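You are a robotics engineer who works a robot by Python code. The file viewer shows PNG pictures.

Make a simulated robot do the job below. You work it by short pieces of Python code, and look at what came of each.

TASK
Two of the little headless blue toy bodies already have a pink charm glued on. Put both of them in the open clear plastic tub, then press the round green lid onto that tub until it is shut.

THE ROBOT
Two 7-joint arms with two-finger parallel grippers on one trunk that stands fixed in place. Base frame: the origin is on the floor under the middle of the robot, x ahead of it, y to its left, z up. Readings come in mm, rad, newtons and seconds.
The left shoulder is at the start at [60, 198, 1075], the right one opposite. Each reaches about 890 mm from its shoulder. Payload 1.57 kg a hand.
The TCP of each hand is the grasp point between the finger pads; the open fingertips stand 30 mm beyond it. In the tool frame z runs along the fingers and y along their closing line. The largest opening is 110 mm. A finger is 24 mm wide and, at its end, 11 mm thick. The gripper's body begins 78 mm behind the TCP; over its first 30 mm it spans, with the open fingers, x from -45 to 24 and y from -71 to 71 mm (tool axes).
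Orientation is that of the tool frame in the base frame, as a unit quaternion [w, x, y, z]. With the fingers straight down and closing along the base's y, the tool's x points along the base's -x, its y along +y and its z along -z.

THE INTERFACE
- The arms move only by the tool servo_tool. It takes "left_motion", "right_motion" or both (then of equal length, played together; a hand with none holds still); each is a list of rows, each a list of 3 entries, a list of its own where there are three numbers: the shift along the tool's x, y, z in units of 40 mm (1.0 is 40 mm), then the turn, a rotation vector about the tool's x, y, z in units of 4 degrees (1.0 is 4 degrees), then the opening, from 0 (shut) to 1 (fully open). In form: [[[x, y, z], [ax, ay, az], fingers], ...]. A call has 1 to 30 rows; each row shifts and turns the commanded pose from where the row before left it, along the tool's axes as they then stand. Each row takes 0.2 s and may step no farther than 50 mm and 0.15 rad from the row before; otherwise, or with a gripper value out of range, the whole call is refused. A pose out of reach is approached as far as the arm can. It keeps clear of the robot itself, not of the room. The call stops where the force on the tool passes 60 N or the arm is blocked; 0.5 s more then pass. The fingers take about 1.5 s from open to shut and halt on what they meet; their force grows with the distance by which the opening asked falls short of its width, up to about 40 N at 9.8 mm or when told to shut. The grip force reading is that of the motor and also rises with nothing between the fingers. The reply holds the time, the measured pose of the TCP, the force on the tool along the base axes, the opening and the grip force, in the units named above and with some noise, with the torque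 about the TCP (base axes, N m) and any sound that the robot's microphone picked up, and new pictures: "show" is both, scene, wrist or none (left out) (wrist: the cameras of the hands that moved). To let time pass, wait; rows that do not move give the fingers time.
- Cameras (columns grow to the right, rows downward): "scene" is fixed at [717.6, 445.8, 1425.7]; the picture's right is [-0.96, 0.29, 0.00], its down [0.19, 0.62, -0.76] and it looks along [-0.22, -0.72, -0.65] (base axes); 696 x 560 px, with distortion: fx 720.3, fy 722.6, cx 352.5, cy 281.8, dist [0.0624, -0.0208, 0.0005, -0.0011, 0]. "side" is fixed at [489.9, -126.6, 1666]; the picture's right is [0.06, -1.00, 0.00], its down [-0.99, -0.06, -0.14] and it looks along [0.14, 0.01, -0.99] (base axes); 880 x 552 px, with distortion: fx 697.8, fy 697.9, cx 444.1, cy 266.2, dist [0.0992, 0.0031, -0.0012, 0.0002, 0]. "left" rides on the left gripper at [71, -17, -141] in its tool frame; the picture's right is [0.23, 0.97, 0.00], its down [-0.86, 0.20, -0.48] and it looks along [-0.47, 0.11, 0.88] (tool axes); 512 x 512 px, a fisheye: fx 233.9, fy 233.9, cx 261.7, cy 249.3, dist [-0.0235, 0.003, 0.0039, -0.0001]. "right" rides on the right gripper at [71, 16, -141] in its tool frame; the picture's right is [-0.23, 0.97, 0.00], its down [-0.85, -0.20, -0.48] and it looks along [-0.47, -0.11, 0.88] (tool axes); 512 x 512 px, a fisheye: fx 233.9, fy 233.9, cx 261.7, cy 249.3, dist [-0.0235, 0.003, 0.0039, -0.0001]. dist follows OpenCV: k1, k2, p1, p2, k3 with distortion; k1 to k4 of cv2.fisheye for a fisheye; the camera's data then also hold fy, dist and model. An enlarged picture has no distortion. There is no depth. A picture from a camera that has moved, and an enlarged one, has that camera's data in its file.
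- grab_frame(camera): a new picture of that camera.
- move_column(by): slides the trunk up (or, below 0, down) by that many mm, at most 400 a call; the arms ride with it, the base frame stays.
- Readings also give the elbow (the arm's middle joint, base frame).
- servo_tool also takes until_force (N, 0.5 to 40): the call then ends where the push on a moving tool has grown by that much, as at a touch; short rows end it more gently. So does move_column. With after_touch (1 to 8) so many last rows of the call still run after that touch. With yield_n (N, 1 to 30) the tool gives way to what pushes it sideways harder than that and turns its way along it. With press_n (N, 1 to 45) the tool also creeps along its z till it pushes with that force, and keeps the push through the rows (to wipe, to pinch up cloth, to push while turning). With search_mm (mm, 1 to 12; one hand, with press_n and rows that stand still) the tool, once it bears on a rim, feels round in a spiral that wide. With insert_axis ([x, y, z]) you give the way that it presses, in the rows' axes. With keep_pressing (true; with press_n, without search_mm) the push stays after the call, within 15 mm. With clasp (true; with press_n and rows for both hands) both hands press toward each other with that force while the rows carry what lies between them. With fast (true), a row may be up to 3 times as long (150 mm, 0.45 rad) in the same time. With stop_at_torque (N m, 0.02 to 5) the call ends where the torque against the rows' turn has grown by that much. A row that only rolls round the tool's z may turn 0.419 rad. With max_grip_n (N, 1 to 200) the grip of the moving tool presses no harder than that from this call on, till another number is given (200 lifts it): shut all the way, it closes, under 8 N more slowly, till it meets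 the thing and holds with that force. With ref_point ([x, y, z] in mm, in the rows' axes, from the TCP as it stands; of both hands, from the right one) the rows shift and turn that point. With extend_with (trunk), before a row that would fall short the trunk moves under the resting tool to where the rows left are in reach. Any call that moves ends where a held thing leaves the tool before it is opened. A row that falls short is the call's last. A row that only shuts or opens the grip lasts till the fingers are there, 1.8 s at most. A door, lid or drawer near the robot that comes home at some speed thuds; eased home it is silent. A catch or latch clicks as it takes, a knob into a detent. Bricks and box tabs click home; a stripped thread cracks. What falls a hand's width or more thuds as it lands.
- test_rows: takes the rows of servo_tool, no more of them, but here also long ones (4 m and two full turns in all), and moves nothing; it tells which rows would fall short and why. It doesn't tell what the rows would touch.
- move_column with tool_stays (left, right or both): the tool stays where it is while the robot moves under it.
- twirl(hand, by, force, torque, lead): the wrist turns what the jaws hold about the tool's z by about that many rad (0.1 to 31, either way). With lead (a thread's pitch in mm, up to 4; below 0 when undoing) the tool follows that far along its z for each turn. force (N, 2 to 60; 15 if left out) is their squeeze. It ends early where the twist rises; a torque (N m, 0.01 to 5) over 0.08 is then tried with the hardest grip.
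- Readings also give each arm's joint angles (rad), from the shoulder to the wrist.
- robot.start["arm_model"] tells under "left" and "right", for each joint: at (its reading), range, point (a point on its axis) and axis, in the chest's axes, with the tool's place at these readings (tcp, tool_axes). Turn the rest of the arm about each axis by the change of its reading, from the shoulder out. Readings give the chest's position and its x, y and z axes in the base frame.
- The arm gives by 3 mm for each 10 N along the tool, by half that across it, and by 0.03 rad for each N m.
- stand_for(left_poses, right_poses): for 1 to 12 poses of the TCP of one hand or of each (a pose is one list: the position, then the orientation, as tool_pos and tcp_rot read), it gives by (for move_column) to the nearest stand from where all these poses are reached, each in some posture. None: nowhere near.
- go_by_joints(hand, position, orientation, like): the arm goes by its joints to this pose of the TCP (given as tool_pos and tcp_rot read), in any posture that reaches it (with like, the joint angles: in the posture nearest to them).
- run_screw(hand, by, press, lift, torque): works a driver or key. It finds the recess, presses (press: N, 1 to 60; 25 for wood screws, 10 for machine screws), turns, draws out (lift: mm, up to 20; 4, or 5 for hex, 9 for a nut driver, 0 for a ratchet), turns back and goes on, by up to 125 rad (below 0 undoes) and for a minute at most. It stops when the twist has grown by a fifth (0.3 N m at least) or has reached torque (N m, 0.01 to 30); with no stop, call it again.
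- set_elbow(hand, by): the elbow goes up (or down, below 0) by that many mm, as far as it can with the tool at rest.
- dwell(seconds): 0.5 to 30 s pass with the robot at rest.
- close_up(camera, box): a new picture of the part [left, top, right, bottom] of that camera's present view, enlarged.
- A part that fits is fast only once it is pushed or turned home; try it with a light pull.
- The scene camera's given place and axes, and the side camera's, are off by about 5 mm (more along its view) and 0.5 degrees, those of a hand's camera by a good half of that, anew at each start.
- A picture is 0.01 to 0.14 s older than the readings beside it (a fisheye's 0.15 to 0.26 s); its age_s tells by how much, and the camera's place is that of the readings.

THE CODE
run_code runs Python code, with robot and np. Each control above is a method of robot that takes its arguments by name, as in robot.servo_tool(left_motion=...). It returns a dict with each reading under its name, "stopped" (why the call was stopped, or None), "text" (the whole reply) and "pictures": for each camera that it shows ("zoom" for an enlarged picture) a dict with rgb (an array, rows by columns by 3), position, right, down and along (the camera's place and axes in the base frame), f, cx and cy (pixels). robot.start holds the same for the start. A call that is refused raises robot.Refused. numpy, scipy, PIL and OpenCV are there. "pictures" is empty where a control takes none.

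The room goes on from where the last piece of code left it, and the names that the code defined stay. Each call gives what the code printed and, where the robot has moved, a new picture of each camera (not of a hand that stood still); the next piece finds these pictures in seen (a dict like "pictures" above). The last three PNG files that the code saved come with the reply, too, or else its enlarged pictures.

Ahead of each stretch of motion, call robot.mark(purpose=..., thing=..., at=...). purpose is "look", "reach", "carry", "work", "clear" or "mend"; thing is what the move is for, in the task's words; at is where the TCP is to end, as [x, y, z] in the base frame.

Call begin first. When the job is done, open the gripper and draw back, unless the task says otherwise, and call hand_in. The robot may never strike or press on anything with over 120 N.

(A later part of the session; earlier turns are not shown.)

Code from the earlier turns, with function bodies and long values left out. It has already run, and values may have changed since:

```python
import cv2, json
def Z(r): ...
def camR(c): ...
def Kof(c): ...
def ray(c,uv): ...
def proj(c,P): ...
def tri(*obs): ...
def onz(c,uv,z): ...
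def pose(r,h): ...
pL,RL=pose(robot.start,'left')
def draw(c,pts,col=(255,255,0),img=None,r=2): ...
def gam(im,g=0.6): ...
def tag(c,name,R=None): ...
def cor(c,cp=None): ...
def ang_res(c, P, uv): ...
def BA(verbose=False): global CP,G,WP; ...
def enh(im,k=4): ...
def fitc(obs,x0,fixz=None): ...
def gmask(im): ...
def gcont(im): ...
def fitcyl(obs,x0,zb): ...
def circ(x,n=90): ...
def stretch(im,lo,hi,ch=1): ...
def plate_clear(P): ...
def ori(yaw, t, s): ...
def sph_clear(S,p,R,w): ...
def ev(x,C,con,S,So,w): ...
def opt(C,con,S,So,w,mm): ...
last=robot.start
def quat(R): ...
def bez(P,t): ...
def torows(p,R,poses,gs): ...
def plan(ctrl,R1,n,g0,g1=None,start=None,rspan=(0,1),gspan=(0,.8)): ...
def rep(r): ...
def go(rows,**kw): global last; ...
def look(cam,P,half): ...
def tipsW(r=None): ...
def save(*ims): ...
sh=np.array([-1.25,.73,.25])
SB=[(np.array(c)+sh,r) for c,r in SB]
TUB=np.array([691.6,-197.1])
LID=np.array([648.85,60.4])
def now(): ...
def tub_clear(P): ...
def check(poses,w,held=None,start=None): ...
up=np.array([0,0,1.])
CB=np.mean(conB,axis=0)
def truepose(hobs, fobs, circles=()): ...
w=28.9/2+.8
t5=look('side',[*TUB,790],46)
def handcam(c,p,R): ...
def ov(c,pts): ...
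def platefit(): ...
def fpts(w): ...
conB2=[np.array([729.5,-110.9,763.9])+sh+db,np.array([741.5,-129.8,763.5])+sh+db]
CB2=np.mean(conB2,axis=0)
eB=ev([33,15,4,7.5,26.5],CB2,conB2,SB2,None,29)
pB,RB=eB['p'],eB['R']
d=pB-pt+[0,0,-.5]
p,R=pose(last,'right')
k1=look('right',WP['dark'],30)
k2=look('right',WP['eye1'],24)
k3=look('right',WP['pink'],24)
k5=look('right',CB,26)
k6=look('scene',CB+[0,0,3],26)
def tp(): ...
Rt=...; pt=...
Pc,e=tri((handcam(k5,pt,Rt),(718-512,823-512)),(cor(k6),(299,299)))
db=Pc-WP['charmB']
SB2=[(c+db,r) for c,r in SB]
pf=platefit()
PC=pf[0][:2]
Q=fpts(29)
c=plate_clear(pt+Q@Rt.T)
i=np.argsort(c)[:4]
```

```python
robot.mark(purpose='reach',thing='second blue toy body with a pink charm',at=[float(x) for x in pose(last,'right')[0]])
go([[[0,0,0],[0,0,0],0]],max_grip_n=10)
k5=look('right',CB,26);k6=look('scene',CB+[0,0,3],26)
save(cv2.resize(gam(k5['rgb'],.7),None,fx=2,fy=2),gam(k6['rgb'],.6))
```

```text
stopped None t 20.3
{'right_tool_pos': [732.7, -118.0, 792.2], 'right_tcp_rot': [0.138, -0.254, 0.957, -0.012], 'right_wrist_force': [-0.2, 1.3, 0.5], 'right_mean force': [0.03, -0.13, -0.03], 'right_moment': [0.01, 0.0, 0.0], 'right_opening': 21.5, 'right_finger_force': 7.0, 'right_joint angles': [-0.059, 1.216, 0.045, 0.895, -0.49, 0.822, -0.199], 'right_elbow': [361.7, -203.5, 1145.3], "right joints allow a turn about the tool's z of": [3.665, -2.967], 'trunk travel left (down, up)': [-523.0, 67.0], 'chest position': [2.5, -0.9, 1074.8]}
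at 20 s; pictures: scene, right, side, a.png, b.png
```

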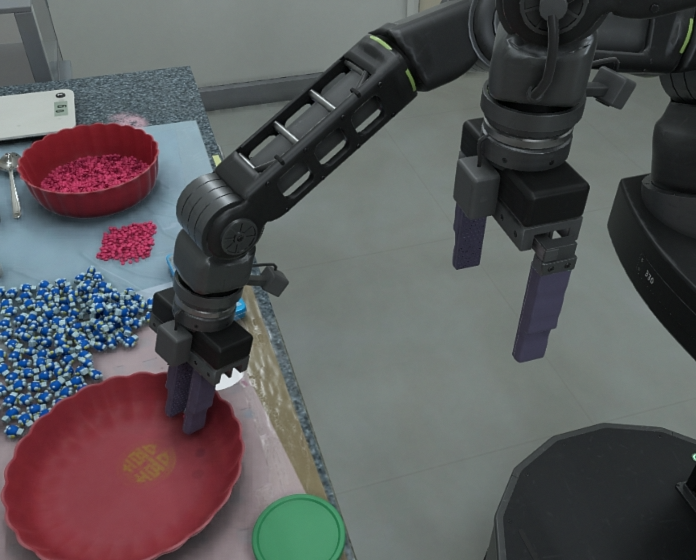

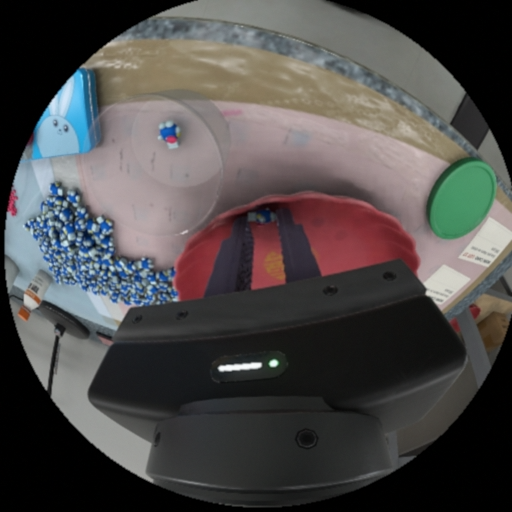

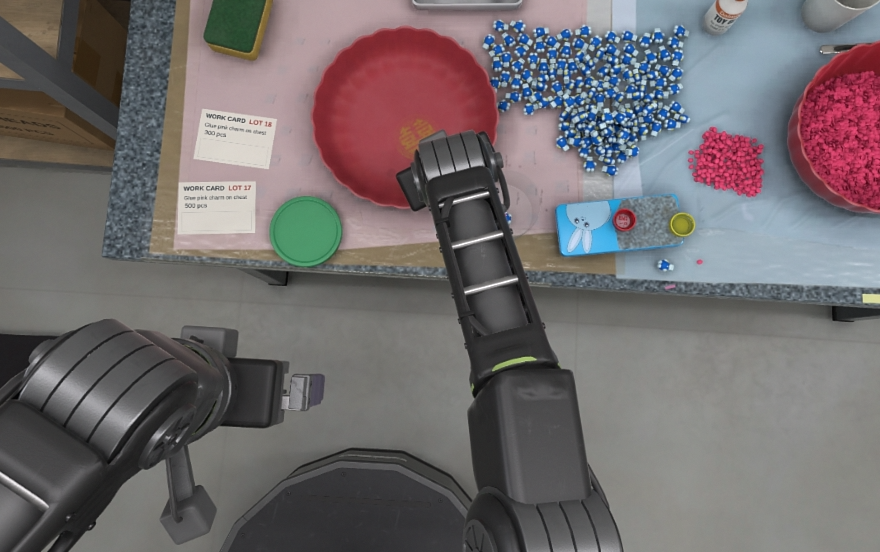

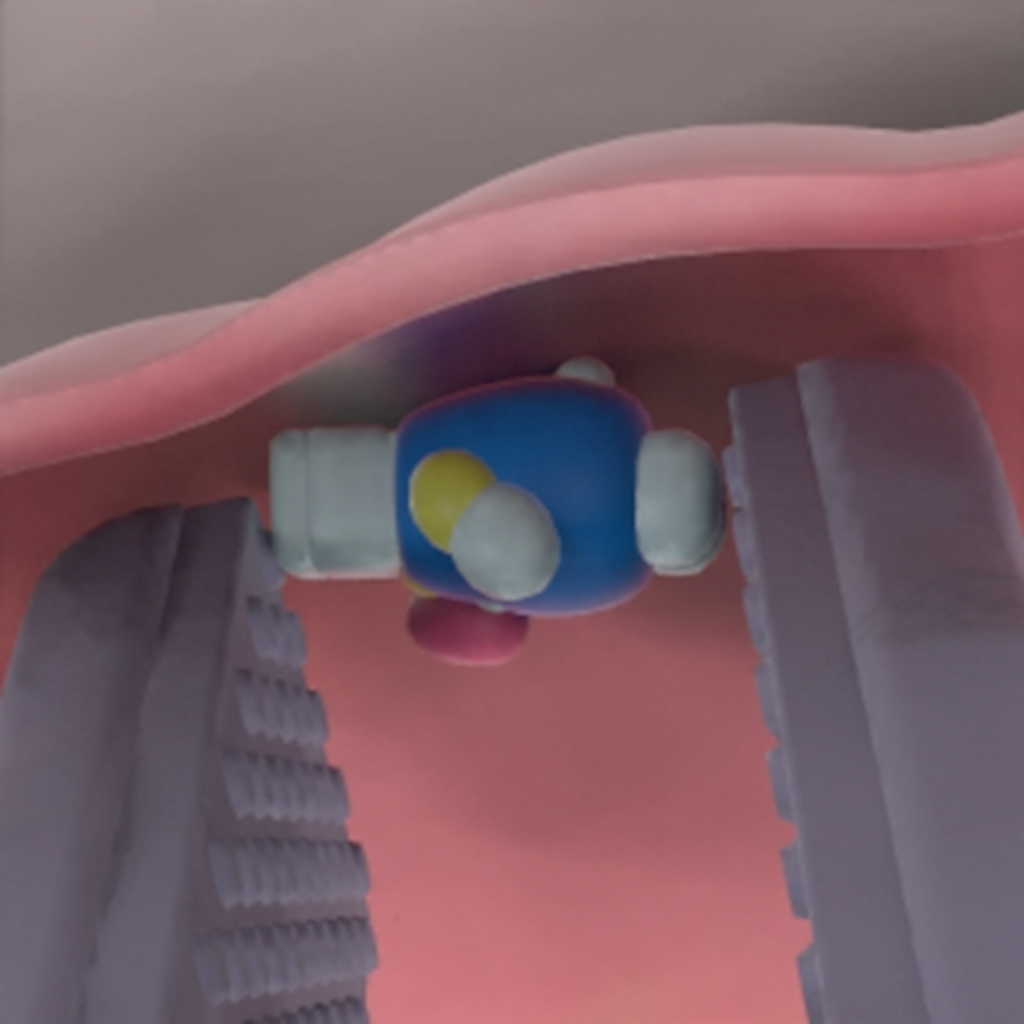

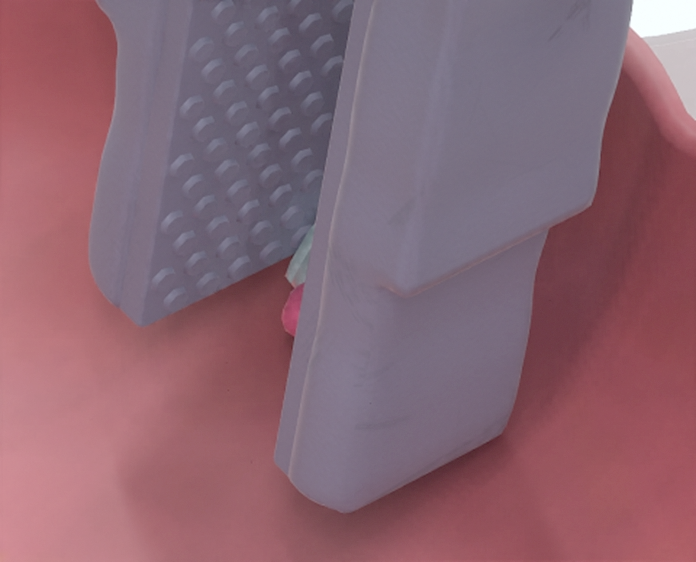

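```python
print('A in tub',onz(cor(t5),[(444,343),(428,297),(430,327)],760)-[*TUB,0])
p,R=pose(last,'right')
heldB=np.array([[x,y,z] for x in(2,16) for y in(-6,6) for z in(22,36)])
RtB=ori(28,10,2);v=np.array([np.cos(np.radians(28)),np.sin(np.radians(28)),0])
ptB=np.array([*TUB,768.5])+5*v-RtB@[9,0,29.2]
ovB=ptB+58*up-6*v
rows=plan([p+60*up+3*v,p+95*up,ovB+45*up,ovB],RtB,13,0,rspan=(.2,.95))
check(plan.poses,21.5,heldB);check([(ptB,RtB)],28,start=plan.poses[-1])
robot.mark(purpose='carry',thing='second blue toy body with a pink charm',at=[float(x) for x in ptB])
go(rows)
print(ovB)
h1=look('right',pose(last,'right')[0]+RtB@[7,0,25],55);h2=look('scene',[*TUB,795],70)
save(gam(h1['rgb'],.8),draw(cor(h2),np.r_[circ([*TUB,807.5,44],36),circ([*TUB,751.7,38.8],36),tipsW()],img=gam(h2['rgb'],.8),r=1))
```

```text
A in tub [[ -7.75  -3.8  760.  ]
 [  2.37   0.29 760.  ]
 [ -4.36  -0.52 760.  ]]
[[18. 19. 21. 24. 27. 26. 26. 31. 36. 38. 32. 27. 25.]
 [-4. -0.  7. 17. 19. 26. 38. 52. 63. 99. 99. 99. 99.]]
[[ 4.]
 [99.]]
stopped None t 23.2
{'right_tool_pos': [694.3, -197.9, 856.3], 'right_tcp_rot': [0.089, -0.242, 0.966, 0.004], 'right_wrist_force': [0.2, -1.1, 0.4], 'right_moment': [-0.01, 0.0, -0.01], 'right_opening': 21.5, 'right_finger_force': 7.4, 'right_joint angles': [0.038, 0.976, 0.066, 1.066, -0.429, 0.962, -0.307], 'right_elbow': [335.3, -256.4, 1206.0], "right joints allow a turn about the tool's z of": [3.84, -2.967], 'trunk travel left (down, up)': [-523.0, 67.0], 'chest position': [2.3, -1.1, 1074.8]}
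[ 693.57 -194.85  856.8 ]
at 23 s; pictures: scene, right, side, a.png, b.png
```

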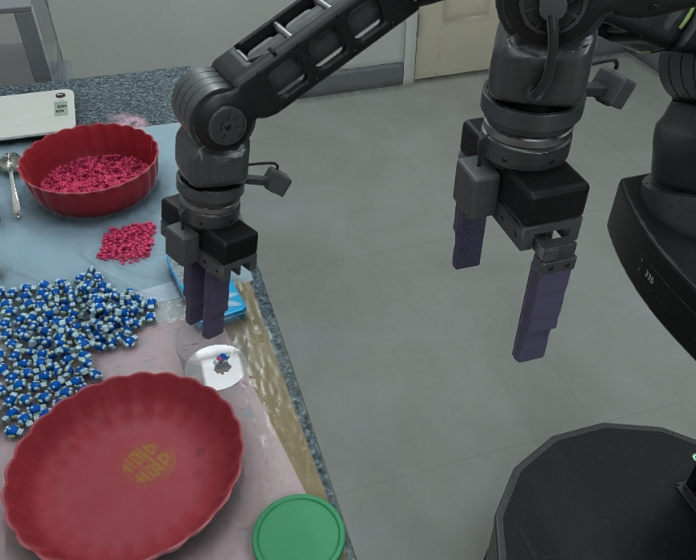

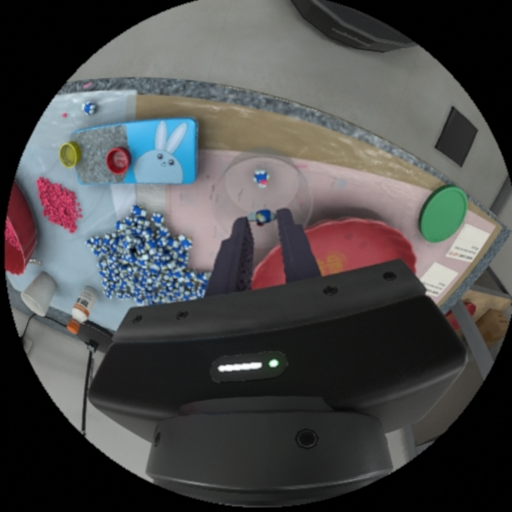

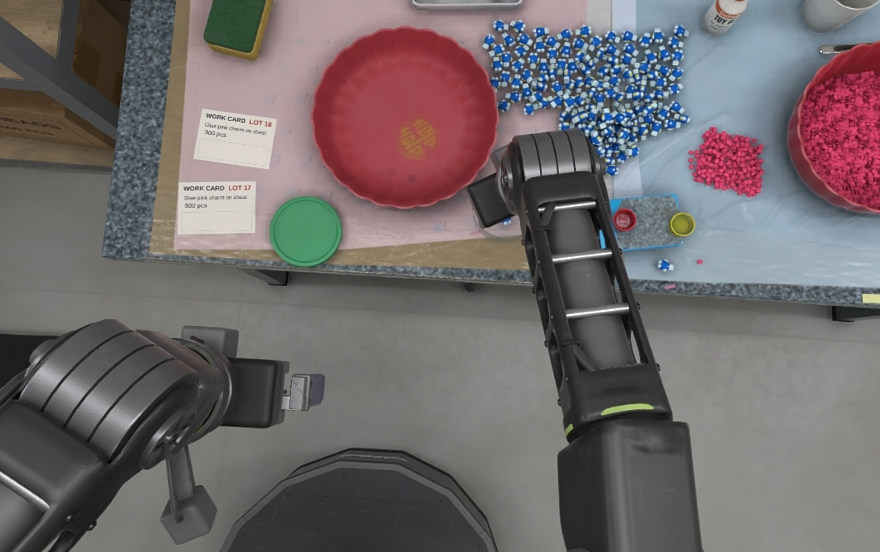

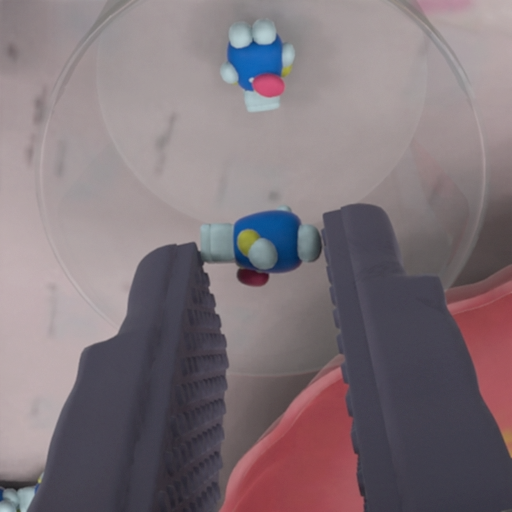

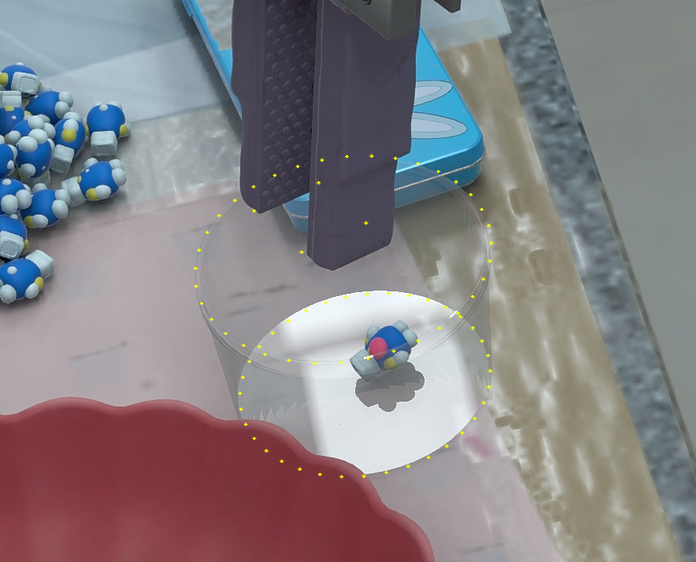

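```python
print('A charm',tri((cor(t5),(430,327)),(cor(h2),(378,347))),'neck',tri((cor(t5),(429,303)),(cor(h2),(364,364))))
tgt=ptB+[1.7,-1,.5]+v
robot.mark(purpose='carry',thing='second blue toy body with a pink charm',at=[float(x) for x in tgt])
go(plan([tgt],RtB,7,0))
if last['stopped'] is None:
    robot.mark(purpose='clear',thing='second blue toy body with a pink charm',at=[float(x) for x in tgt])
    go([[[0,0,0],[0,0,0],27.5/110]])
h1=look('right',pose(last,'right')[0]+RtB@[7,0,25],60);h2=look('scene',[*TUB,775],50);h3=look('side',[*LID,757],48)
save(gam(h1['rgb'],.8),draw(cor(h2),np.r_[circ([*TUB,807.5,44],36),circ([*TUB,751.7,38.8],36)],img=gam(h2['rgb'],.8),r=1),draw(cor(h3),circ([*LID,759,46.6],36),r=1))
```

```text
A charm (array([ 686.01, -197.18,  765.59]), [0.02, 0.02]) neck (array([ 691.82, -196.86,  760.21]), [0.78, 0.78])
stopped None t 25.1
{'right_tool_pos': [700.0, -190.8, 798.8], 'right_tcp_rot': [0.089, -0.244, 0.966, 0.004], 'right_wrist_force': [-0.3, 0.3, 0.7], 'right_moment': [0.03, 0.01, 0.02], 'right_opening': 21.5, 'right_finger_force': 7.0, 'right_joint angles': [0.052, 1.1, 0.051, 1.009, -0.436, 0.89, -0.304], 'right_elbow': [349.7, -249.5, 1171.3], "right joints allow a turn about the tool's z of": [3.665, -2.967], 'trunk travel left (down, up)': [-523.0, 67.0], 'chest position': [2.4, -1.1, 1074.8]}
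stopped None t 25.8
{'right_tool_pos': [700.0, -190.9, 798.6], 'right_tcp_rot': [0.089, -0.243, 0.966, 0.004], 'right_wrist_force': [0.0, 0.9, 0.0], 'right_mean force': [0.17, 0.01, -0.17], 'right_moment': [0.0, -0.05, 0.01], 'right_opening': 27.5, 'right_finger_force': 0.1, 'right_joint angles': [0.052, 1.101, 0.052, 1.007, -0.436, 0.892, -0.305], 'right_elbow': [349.8, -248.3, 1172.7], "right joints allow a turn about the tool's z of": [3.665, -2.967], 'trunk travel left (down, up)': [-523.0, 67.0], 'chest position': [2.4, -1.1, 1074.8]}
at 26 s; pictures: scene, right, side, a.png, b.png, c.png
```

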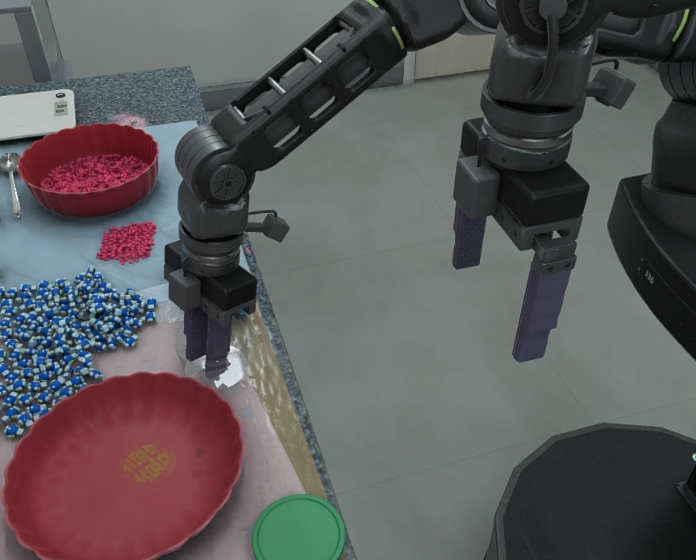

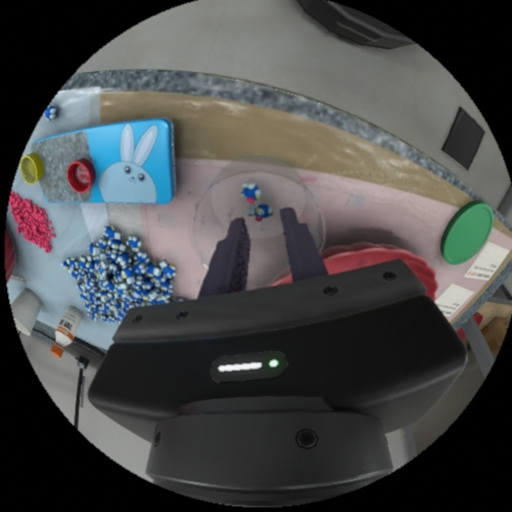

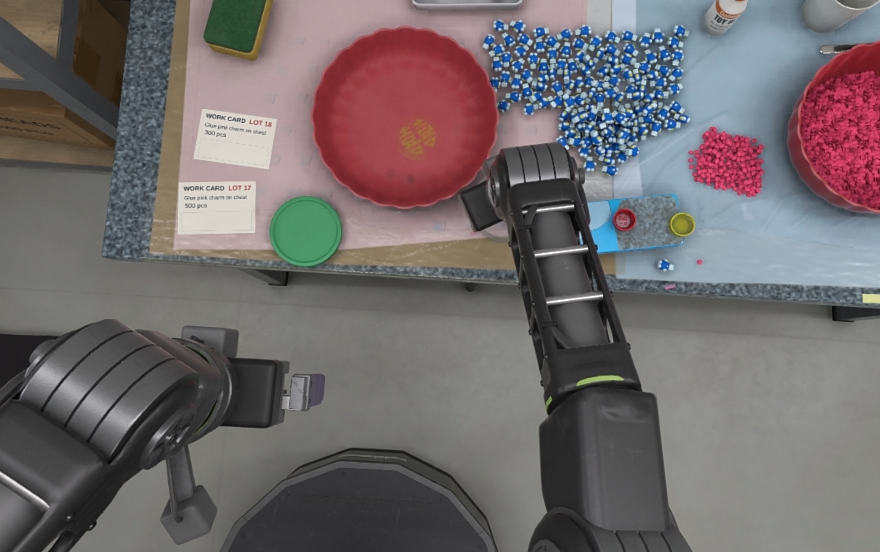

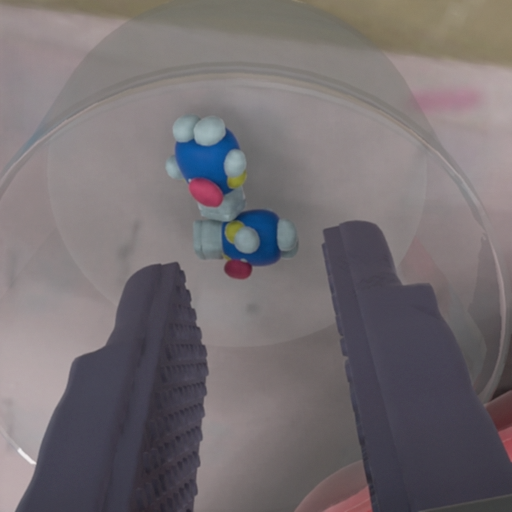

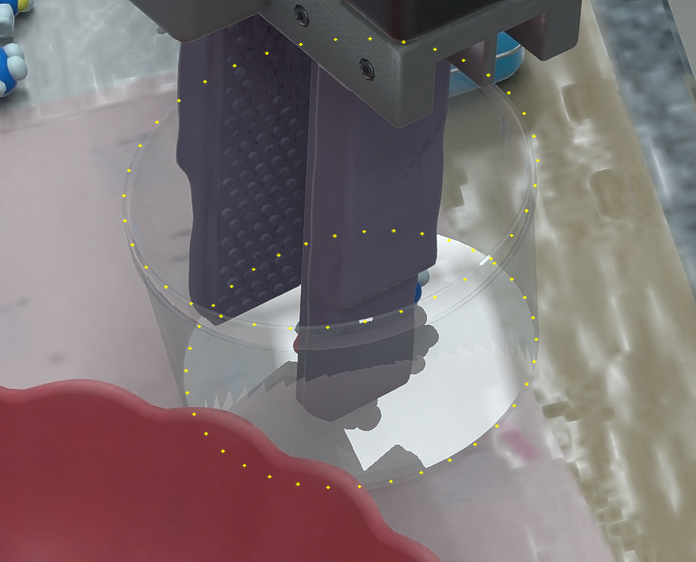

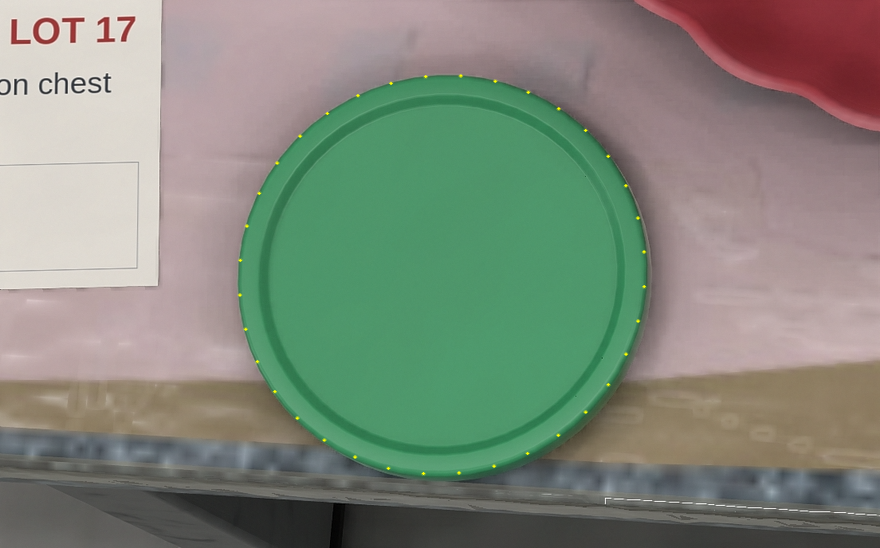

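```python
RLd=ori(15,6,0)
pLd=np.array([*LID,755.5])-RLd@[0,0,27.2]
print(pLd,(pLd+fpts(110)@RLd.T)[:,2].min())
preL=pLd+22*up
p,R=pose(last,'right')
rows=plan([p+75*up-8*v,p+125*up-12*v,p+125*up-12*v,preL+110*up+[-15,0,0],preL+70*up,preL],RLd,17,27.5/110,1,rspan=(.3,.9),gspan=(.36,.8))
rp=list(plan.poses)
check(rp[:7],27.5);check(rp[7:]+[(pLd,RLd)],110,start=rp[6])
print(np.array([q[0] for q in rp]).round(0).T,[round(r[2],2) for r in rows])
print(robot.test_rows(right_motion=rows+torows(preL,RLd,[(pLd,RLd)],[1]))['text'])
pl,Rl=pose(last,'left')
lrows=plan([pl+[-20,110,0]],None,10,1,start=(pl,Rl))+[[[0,0,0],[0,0,0],1]]*7
print(robot.test_rows(right_motion=rows+torows(preL,RLd,[(pLd,RLd)],[1]),left_motion=lrows+[[[0,0,0],[0,0,0],1]])['text'])
print('wrist',pLd-243*RLd[:,2])
```

```text
[646.1   59.66 782.55] 751.460997133757
[[ 3.  4.  5.  8. 22. 42. 61.]
 [99. 99. 99. 99. 99. 99. 99.]]
[[ 70.  69.  73.  89. 110. 129. 142. 144. 144. 144. 144.]
 [ 99.  88.  80.  71.  61.  99.  99.  99.  99.  99.  99.]]
[[ 700.  699.  697.  695.  692.  685.  677.  670.  663.  656.  651.  647.  645.  645.  646.  646.  646.]
 [-191. -192. -192. -192. -188. -168. -136. -100.  -64.  -29.    3.   30.   49.   58.   59.   60.   60.]
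 [ 802.  812.  828.  850.  877.  899.  907.  908.  905.  898.  888.  874.  855.  834.  818.  808.  805.]] [0.25, 0.25, 0.25, 0.25, 0.25, 0.25, 0.34, 0.44, 0.54, 0.64, 0.74, 0.84, 0.94, 1.0, 1.0, 1.0, 1.0]
every row is in reach
every row is in reach
wrist [ 621.57   53.09 1024.22]
at 26 s; pictures: scene, side
```

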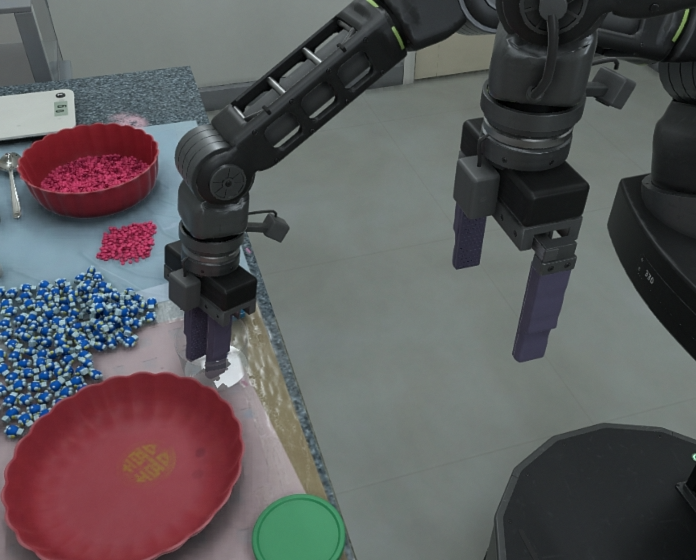

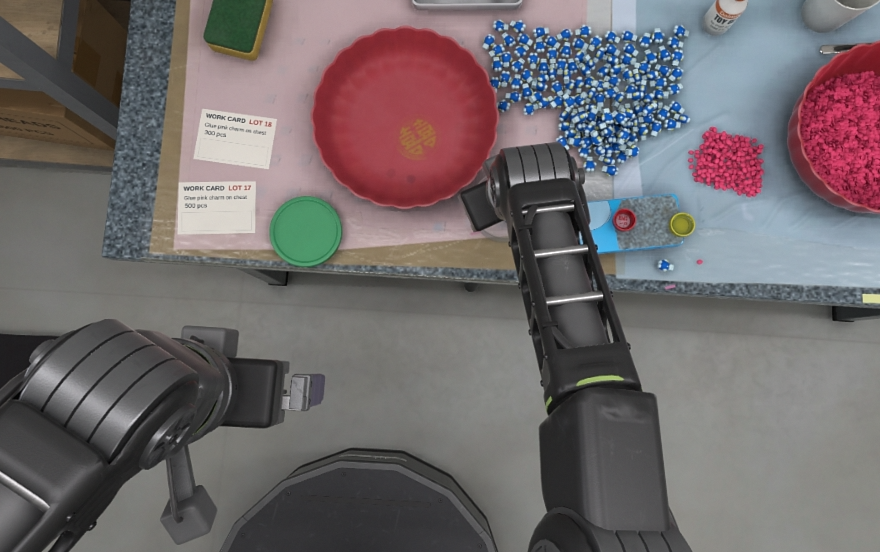

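```python
robot.mark(purpose='reach',thing='round green lid',at=[float(x) for x in pLd])
go(rows,left_motion=lrows)
print(last['left_tool_pos'],last['left_wrist_force'],preL)
k1=look('right',[*LID,757],85);k2=look('right',(WP['card1']+WP['card2'])/2,55);k6=look('scene',[*LID,775],70);t5=look('side',[*TUB,790],46);t6=look('scene',[*TUB,780],50)
pt,Rt=pose(last,'right');w=last['right_opening']/2+.85
save(np.hstack([ov(k1,np.r_[circ([*LID,759,46.6],36),circ([*LID,750.5,46.6],36),tp()]),ov(k2,[WP['card1'],WP['card2']])]),draw(cor(k6),tp(),img=gam(k6['rgb'],.7),r=1),
 draw(cor(t5),np.r_[circ([*TUB,807.5,44],36),circ([*TUB,751.7,38.8],36)],img=enh(t5['rgb'],2),r=1))
```

```text
stopped None t 30.3
{'right_tool_pos': [647.0, 59.6, 805.0], 'right_tcp_rot': [0.052, -0.129, 0.99, 0.006], 'right_wrist_force': [0.9, 0.0, 0.0], 'right_moment': [0.01, -0.03, 0.01], 'right_opening': 109.9, 'right_finger_force': 0.1, 'right_joint angles': [-0.387, 1.306, -0.005, 0.859, -0.391, 1.037, 0.319], 'right_elbow': [343.5, -102.2, 1158.9], "right joints allow a turn about the tool's z of": [2.967, -3.491], 'trunk travel left (down, up)': [-523.0, 67.0], 'chest position': [2.6, 0.4, 1074.0]}
[440.0, 154.6, 1036.6] [1.1, 0.0, 0.0] [646.1   59.66 804.55]
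at 30 s; pictures: scene, right, left, side, a.png, b.png, c.png
```

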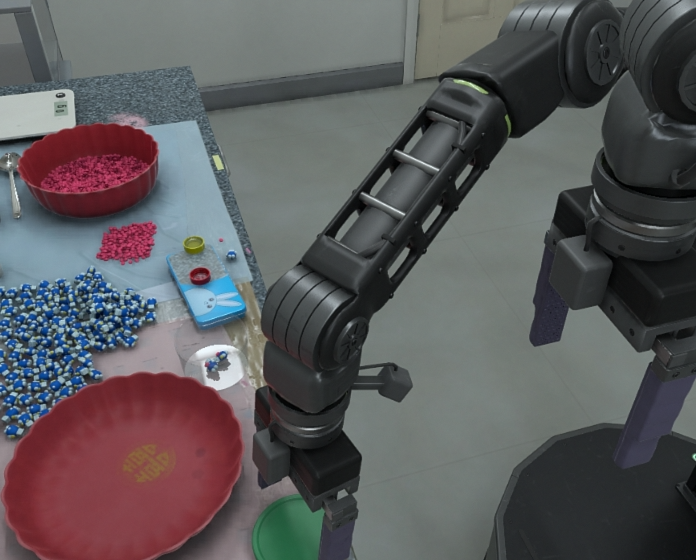

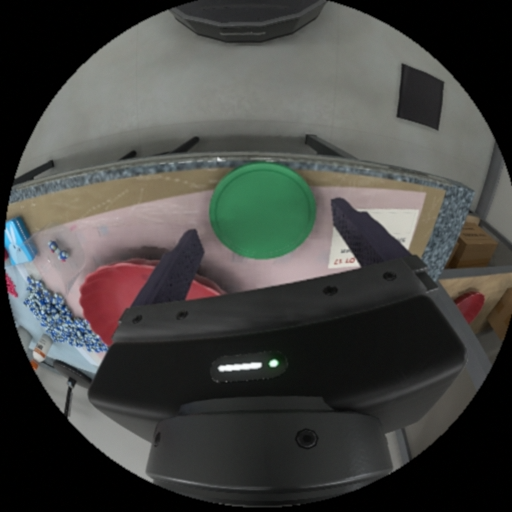

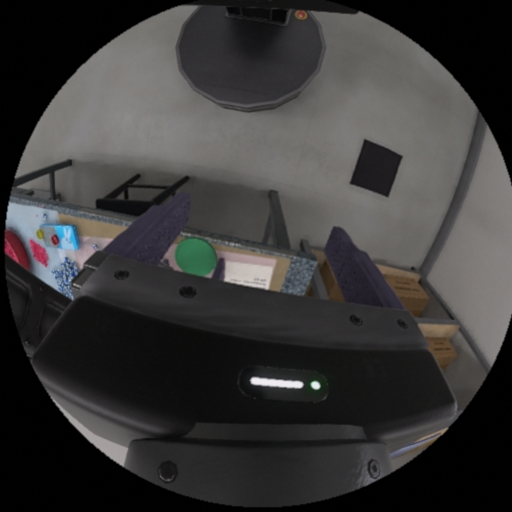

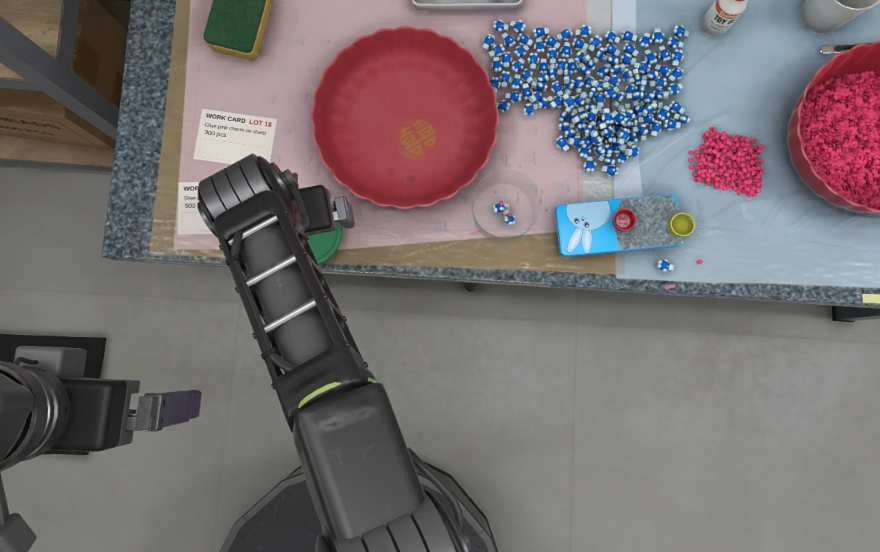

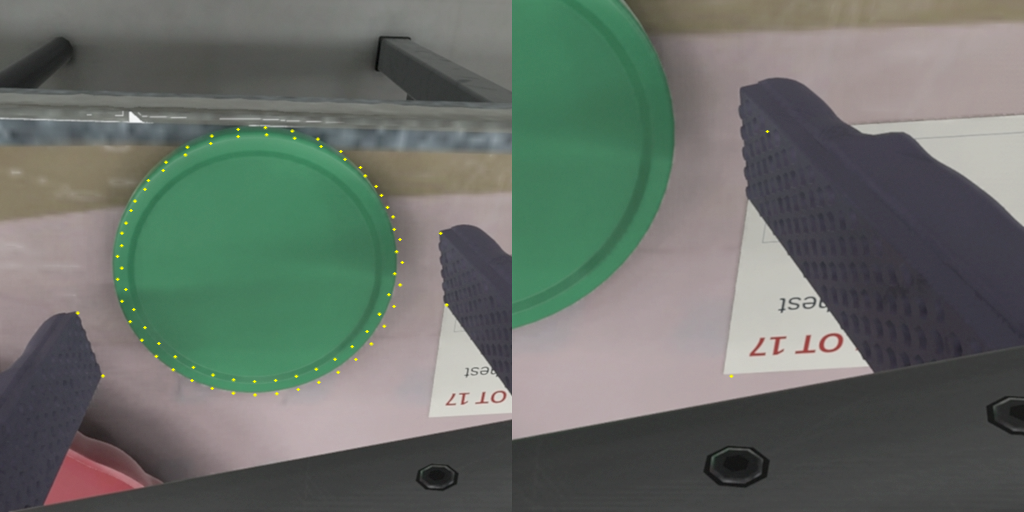

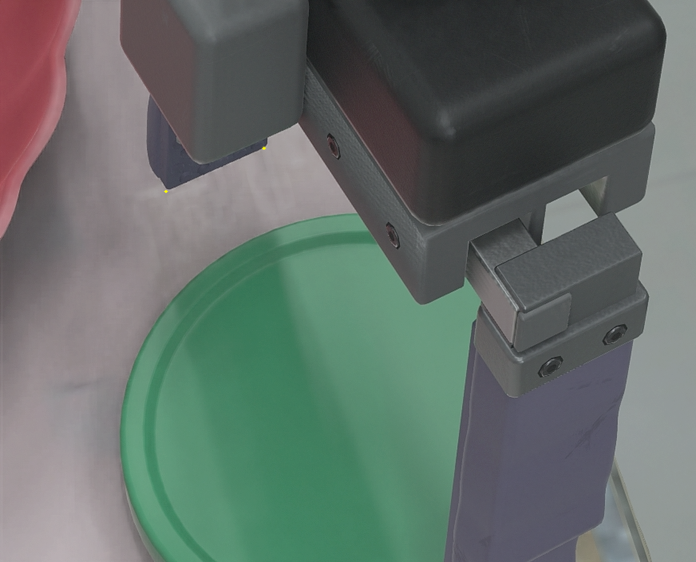

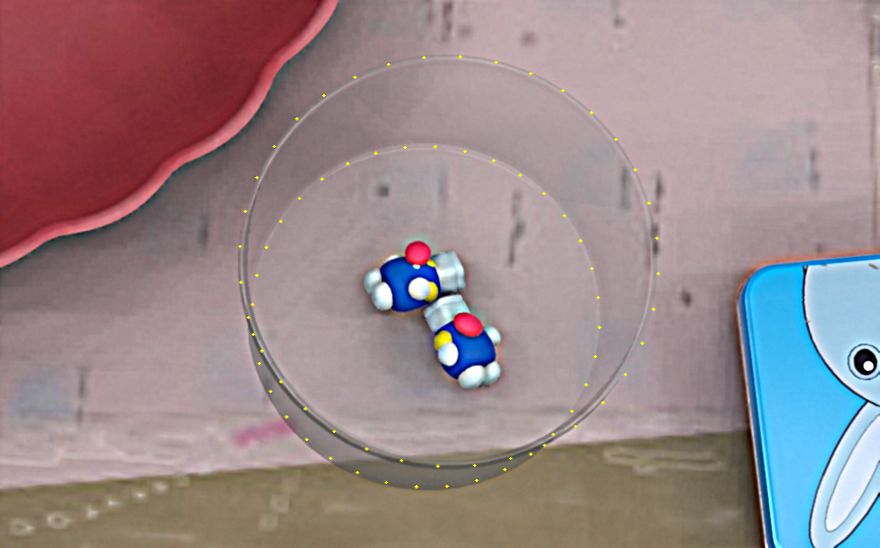

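```python
c=gcont(k1['rgb']);c=c[c[:,1]>255][::8]
pt,Rt=truepose([(k2,(724-512,373.5),WP['card1'])],[(k6,(168,189),[-11.5,-w,30.2]),(k6,(267,146),[11.5,-w,30.2]),(k6,(551,369),[-6.52,72.35,-70.8]),(k6,(615,335),[6.52,72.35,-70.8])],[(k1,c,np.array([*LID,758.9,46.55]))])
print(pt,pLd-pt)
print(fitc([(t5,[(238,265),(447,55),(657,262),(447,470),(300,114),(595,115),(597,412),(300,412)])],[690,-197,807,44],fixz=807.5))
print(fitc([(t5,[(425,148),(600,315),(300,198),(545,194),(255,290),(572,411)])],[690,-197,807,44],fixz=751.7))
save(draw(cor(t6),np.r_[circ([*TUB,807.5,44],24),circ([*TUB,751.7,38.8],24)],img=enh(t6['rgb'],3),r=1))
```

```text
pose corr [-0.44  1.41  2.33  0.01  0.08  0.03] res [-0.8 -1.1  0.1  0.4 -0.3  0.2 -0.2 -0.1  0.2  0.6  0.6  0.4  0.6  0.4  0.7 -0.   0.3 -0.2 -0.3  0.1 -0.3  0.  -0.2 -0.4 -0.5 -0.   0.3 -0.4  0.2  0.4  0.1
  0.3 -0.   0.  -0.5 -0.5 -0.2 -0.5 -0.3  0.2  0.3 -0.1 -0.1  0.4 -0.3  0.3  0.   0.3  0.  -0.1 -0.2  0.3 -0.   0.1  0.1 -0.2 -0.1 -0.3 -0.1 -0.3]
[646.56  61.01 807.33] [ -0.45  -1.35 -24.78]
(array([ 691.15, -196.93,  807.5 ,   44.41]), np.float64(0.28))
(array([ 691.42, -197.31,  751.7 ,   38.74]), np.float64(0.12))
at 30 s; pictures: a.png
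```

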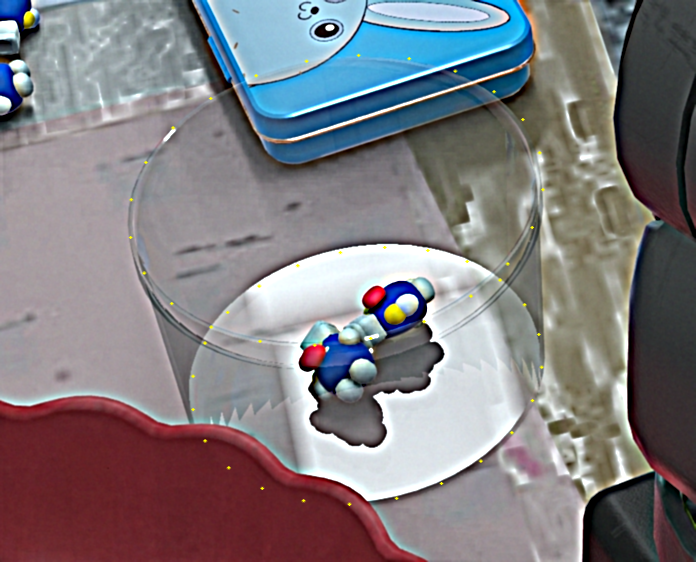

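```python
TUB=np.array([691.45,-197.15])
p,R=pose(last,'right');d=pLd-pt+[0,0,.3]
robot.mark(purpose='reach',thing='round green lid',at=[float(x) for x in pLd])
go(plan([p+d],None,6,1),until_force=3)
go([[[0,0,0],[0,0,0],0]],max_grip_n=30)
k1=look('right',[*LID,757],85);k2=look('right',(WP['card1']+WP['card2'])/2,55);k6=look('scene',[*LID,775],70)
lf=tag(robot.grab_frame(camera='left')['pictures']['left'],'left',RL);P0L=lf
u_,v_=proj(cor(lf),[*LID,757]);l7=tag(Z(robot.close_up(camera='left',box=[int(u_-36),int(v_-36),int(u_+36),int(v_+36)])),'left',RL)
pt,Rt=pose(last,'right');pt=pt+[-.4,1.4,2.3];w=last['right_opening']/2+.85
save(np.hstack([ov(k1,np.r_[circ([*LID,759,46.6],36),circ([*LID,750.5,46.6],36),tp()]),ov(k2,[WP['card1'],WP['card2']])]),draw(cor(k6),tp(),img=gam(k6['rgb'],.7),r=1),cv2.resize(gam(l7['rgb']),None,fx=2,fy=2))
```

```text
stopped None t 31.8
{'right_tool_pos': [647.3, 59.2, 781.3], 'right_tcp_rot': [0.052, -0.13, 0.99, 0.007], 'right_wrist_force': [0.0, 1.1, 2.8], 'right_moment': [0.12, 0.09, 0.02], 'right_opening': 109.9, 'right_finger_force': 0.0, 'right_joint angles': [-0.375, 1.344, -0.01, 0.855, -0.394, 0.997, 0.319], 'right_elbow': [348.5, -102.4, 1143.7], "right joints allow a turn about the tool's z of": [2.967, -3.491], 'trunk travel left (down, up)': [-523.0, 67.0], 'chest position': [2.5, 0.4, 1074.0]}
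stopped None t 33.1
{'right_tool_pos': [646.2, 59.4, 780.2], 'right_tcp_rot': [0.051, -0.128, 0.99, 0.006], 'right_wrist_force': [-1.2, 2.6, 5.0], 'right_mean force': [-0.84, 1.44, 4.33], 'right_moment': [-0.06, -0.01, -0.01], 'right_opening': 94.6, 'right_finger_force': 27.2, 'right_joint angles': [-0.375, 1.349, -0.009, 0.845, -0.391, 1.005, 0.318], 'right_elbow': [346.8, -104.5, 1145.2], "right joints allow a turn about the tool's z of": [2.967, -3.491], 'trunk travel left (down, up)': [-523.0, 67.0], 'chest position': [2.2, 0.6, 1074.0]}
at 33 s; pictures: scene, right, side, a.png, b.png, c.png
```

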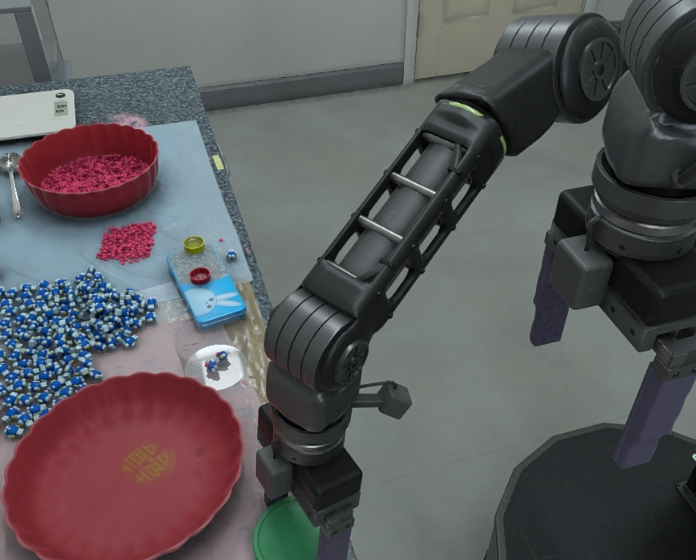

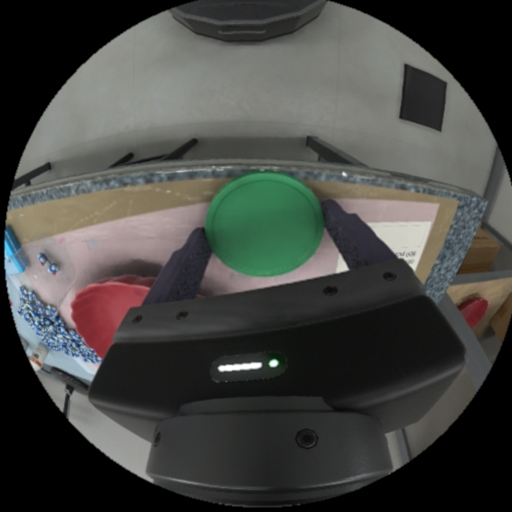

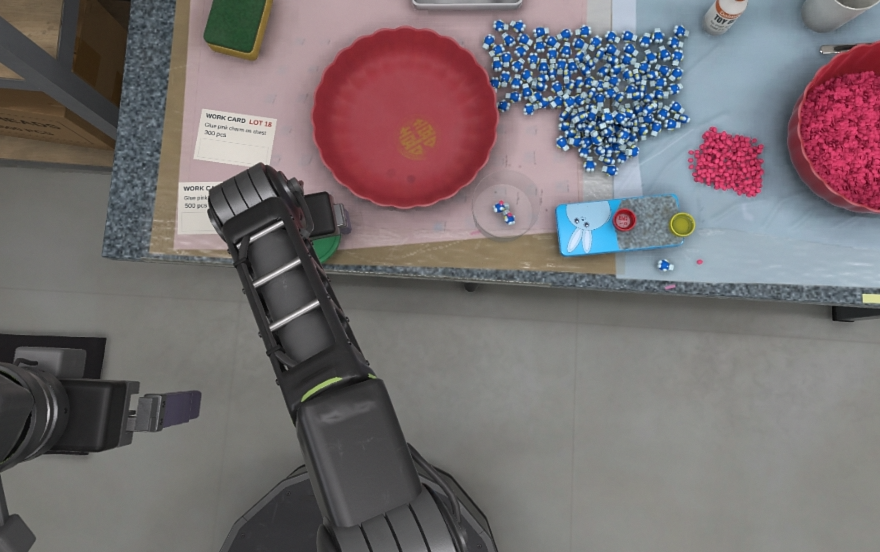

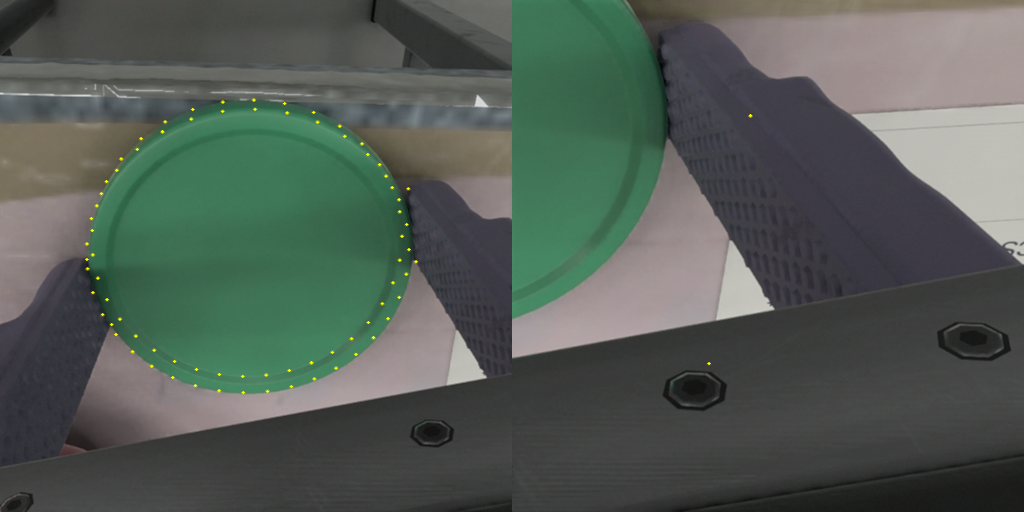

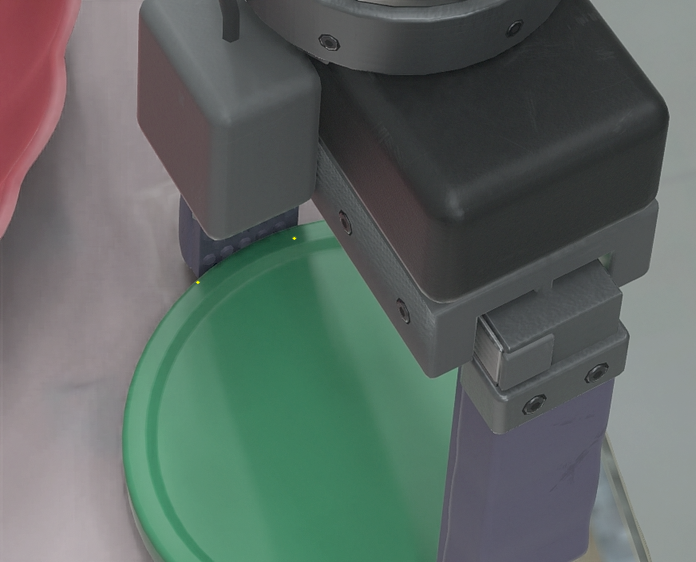

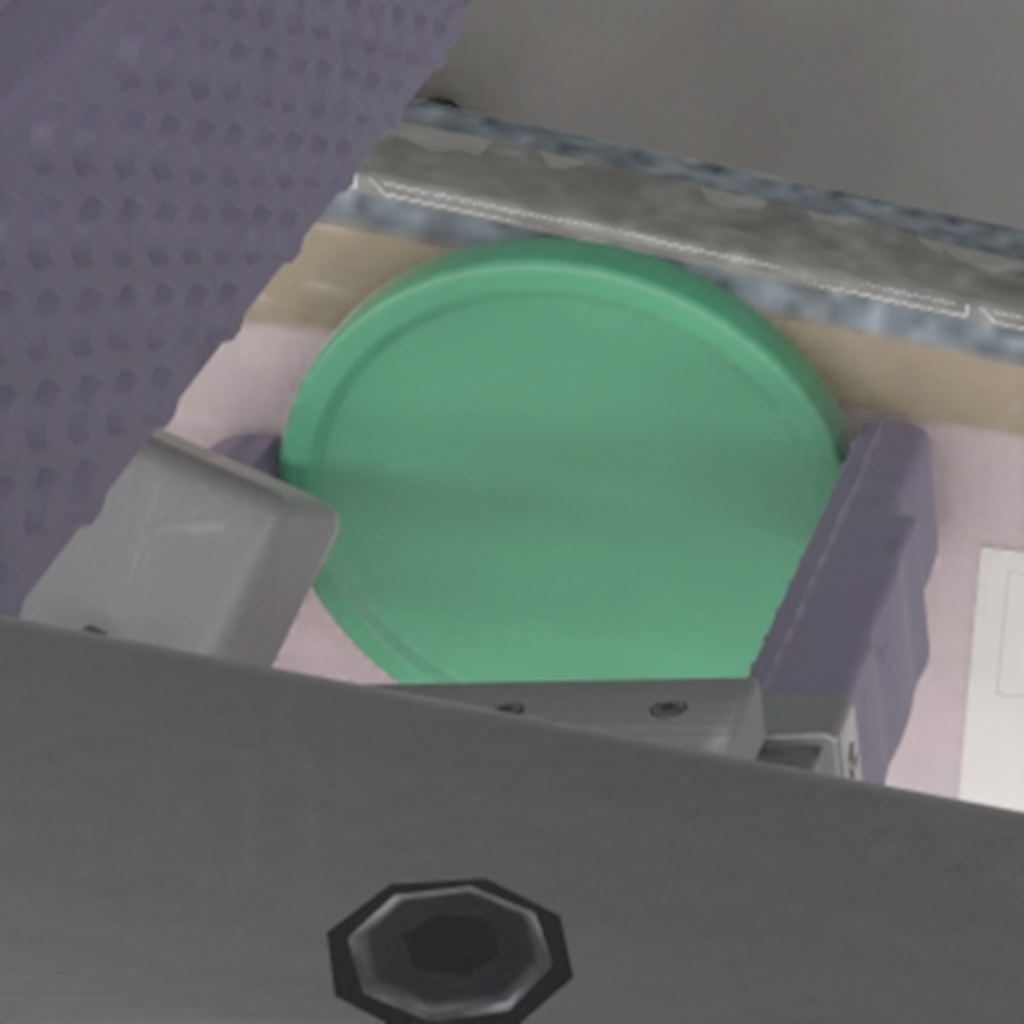

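```python
def lidpic(): return tag(Z(robot.close_up(camera='right',box=[190,145,340,295])),'right',pose(last,'right')[1])
ref=lidpic();refc=gcont(ref['rgb']);refe=cv2.fitEllipse(refc.astype(np.float32));print(refe)
print('lid on table',fitcyl([(k6,(lambda c:c[(c[:,0]<330)&(c[:,0]-c[:,1]<80)][::4])(gcont(k6['rgb'])))],[*LID,759,46.6],750.5))
p,R=pose(last,'right');pGrab=p.copy()
heldL=(np.r_[circ([*LID,750.5,46.6],24),circ([*LID,759,46.6],24)]-(p+[0,1.2,2]))@R
hov=p+np.array([*(TUB-LID),66])+[.6,0,0]
rows=plan([p+70*up,p+115*up,hov+55*up+[0,30,0],hov+30*up,hov],None,16,0)
check(plan.poses,94.6,heldL)
robot.mark(purpose='carry',thing='round green lid',at=[float(x) for x in hov-12*up])
go(rows)
print(hov)
k1=lidpic();print(cv2.fitEllipse(gcont(k1['rgb']).astype(np.float32)))
k6=look('scene',[*TUB,795],56);k7=look('side',[*TUB,805],56)
save(cv2.resize(enh(gam(k1['rgb'],.8),2),None,fx=2,fy=2),*[draw(cor(c),np.r_[circ([*TUB,807.5,44],24),circ([*TUB,751.7,38.8],24)],img=enh(gam(c['rgb'],.8),1),r=1) for c in (k6,k7)])
```

```text
((253.6358184814453, 278.8581237792969), (335.7448425292969, 366.3290100097656), 86.04206848144531)
lid on table (array([648.89,  57.11, 752.25,  46.4 ]), np.float64(0.1406058919070518))
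[[152. 151. 150. 146. 135. 113.  88.  64.  47.  44.  42.  37.  29.  19.  10.   7.]
 [ 99.  99.  99.  99.  99.  39.  46.  55.  61.  63.  61.  56.  48.  46.  99.  99.]]
stopped None t 37.4
{'right_tool_pos': [690.5, -200.2, 846.7], 'right_tcp_rot': [0.051, -0.128, 0.99, 0.006], 'right_wrist_force': [-0.2, -0.3, 0.6], 'right_moment': [0.0, 0.01, -0.02], 'right_opening': 94.6, 'right_finger_force': 27.4, 'right_joint angles': [0.016, 1.044, 0.024, 0.958, -0.393, 1.065, -0.101], 'right_elbow': [342.8, -245.7, 1191.8], "right joints allow a turn about the tool's z of": [3.491, -3.142], 'trunk travel left (down, up)': [-523.0, 67.0], 'chest position': [3.0, -0.7, 1074.8]}
[ 689.4  -198.15  846.2 ]
((253.13218688964844, 278.78338623046875), (335.6353454589844, 366.79498291015625), 86.32597351074219)
at 37 s; pictures: scene, right, side, a.png, b.png, c.png
```

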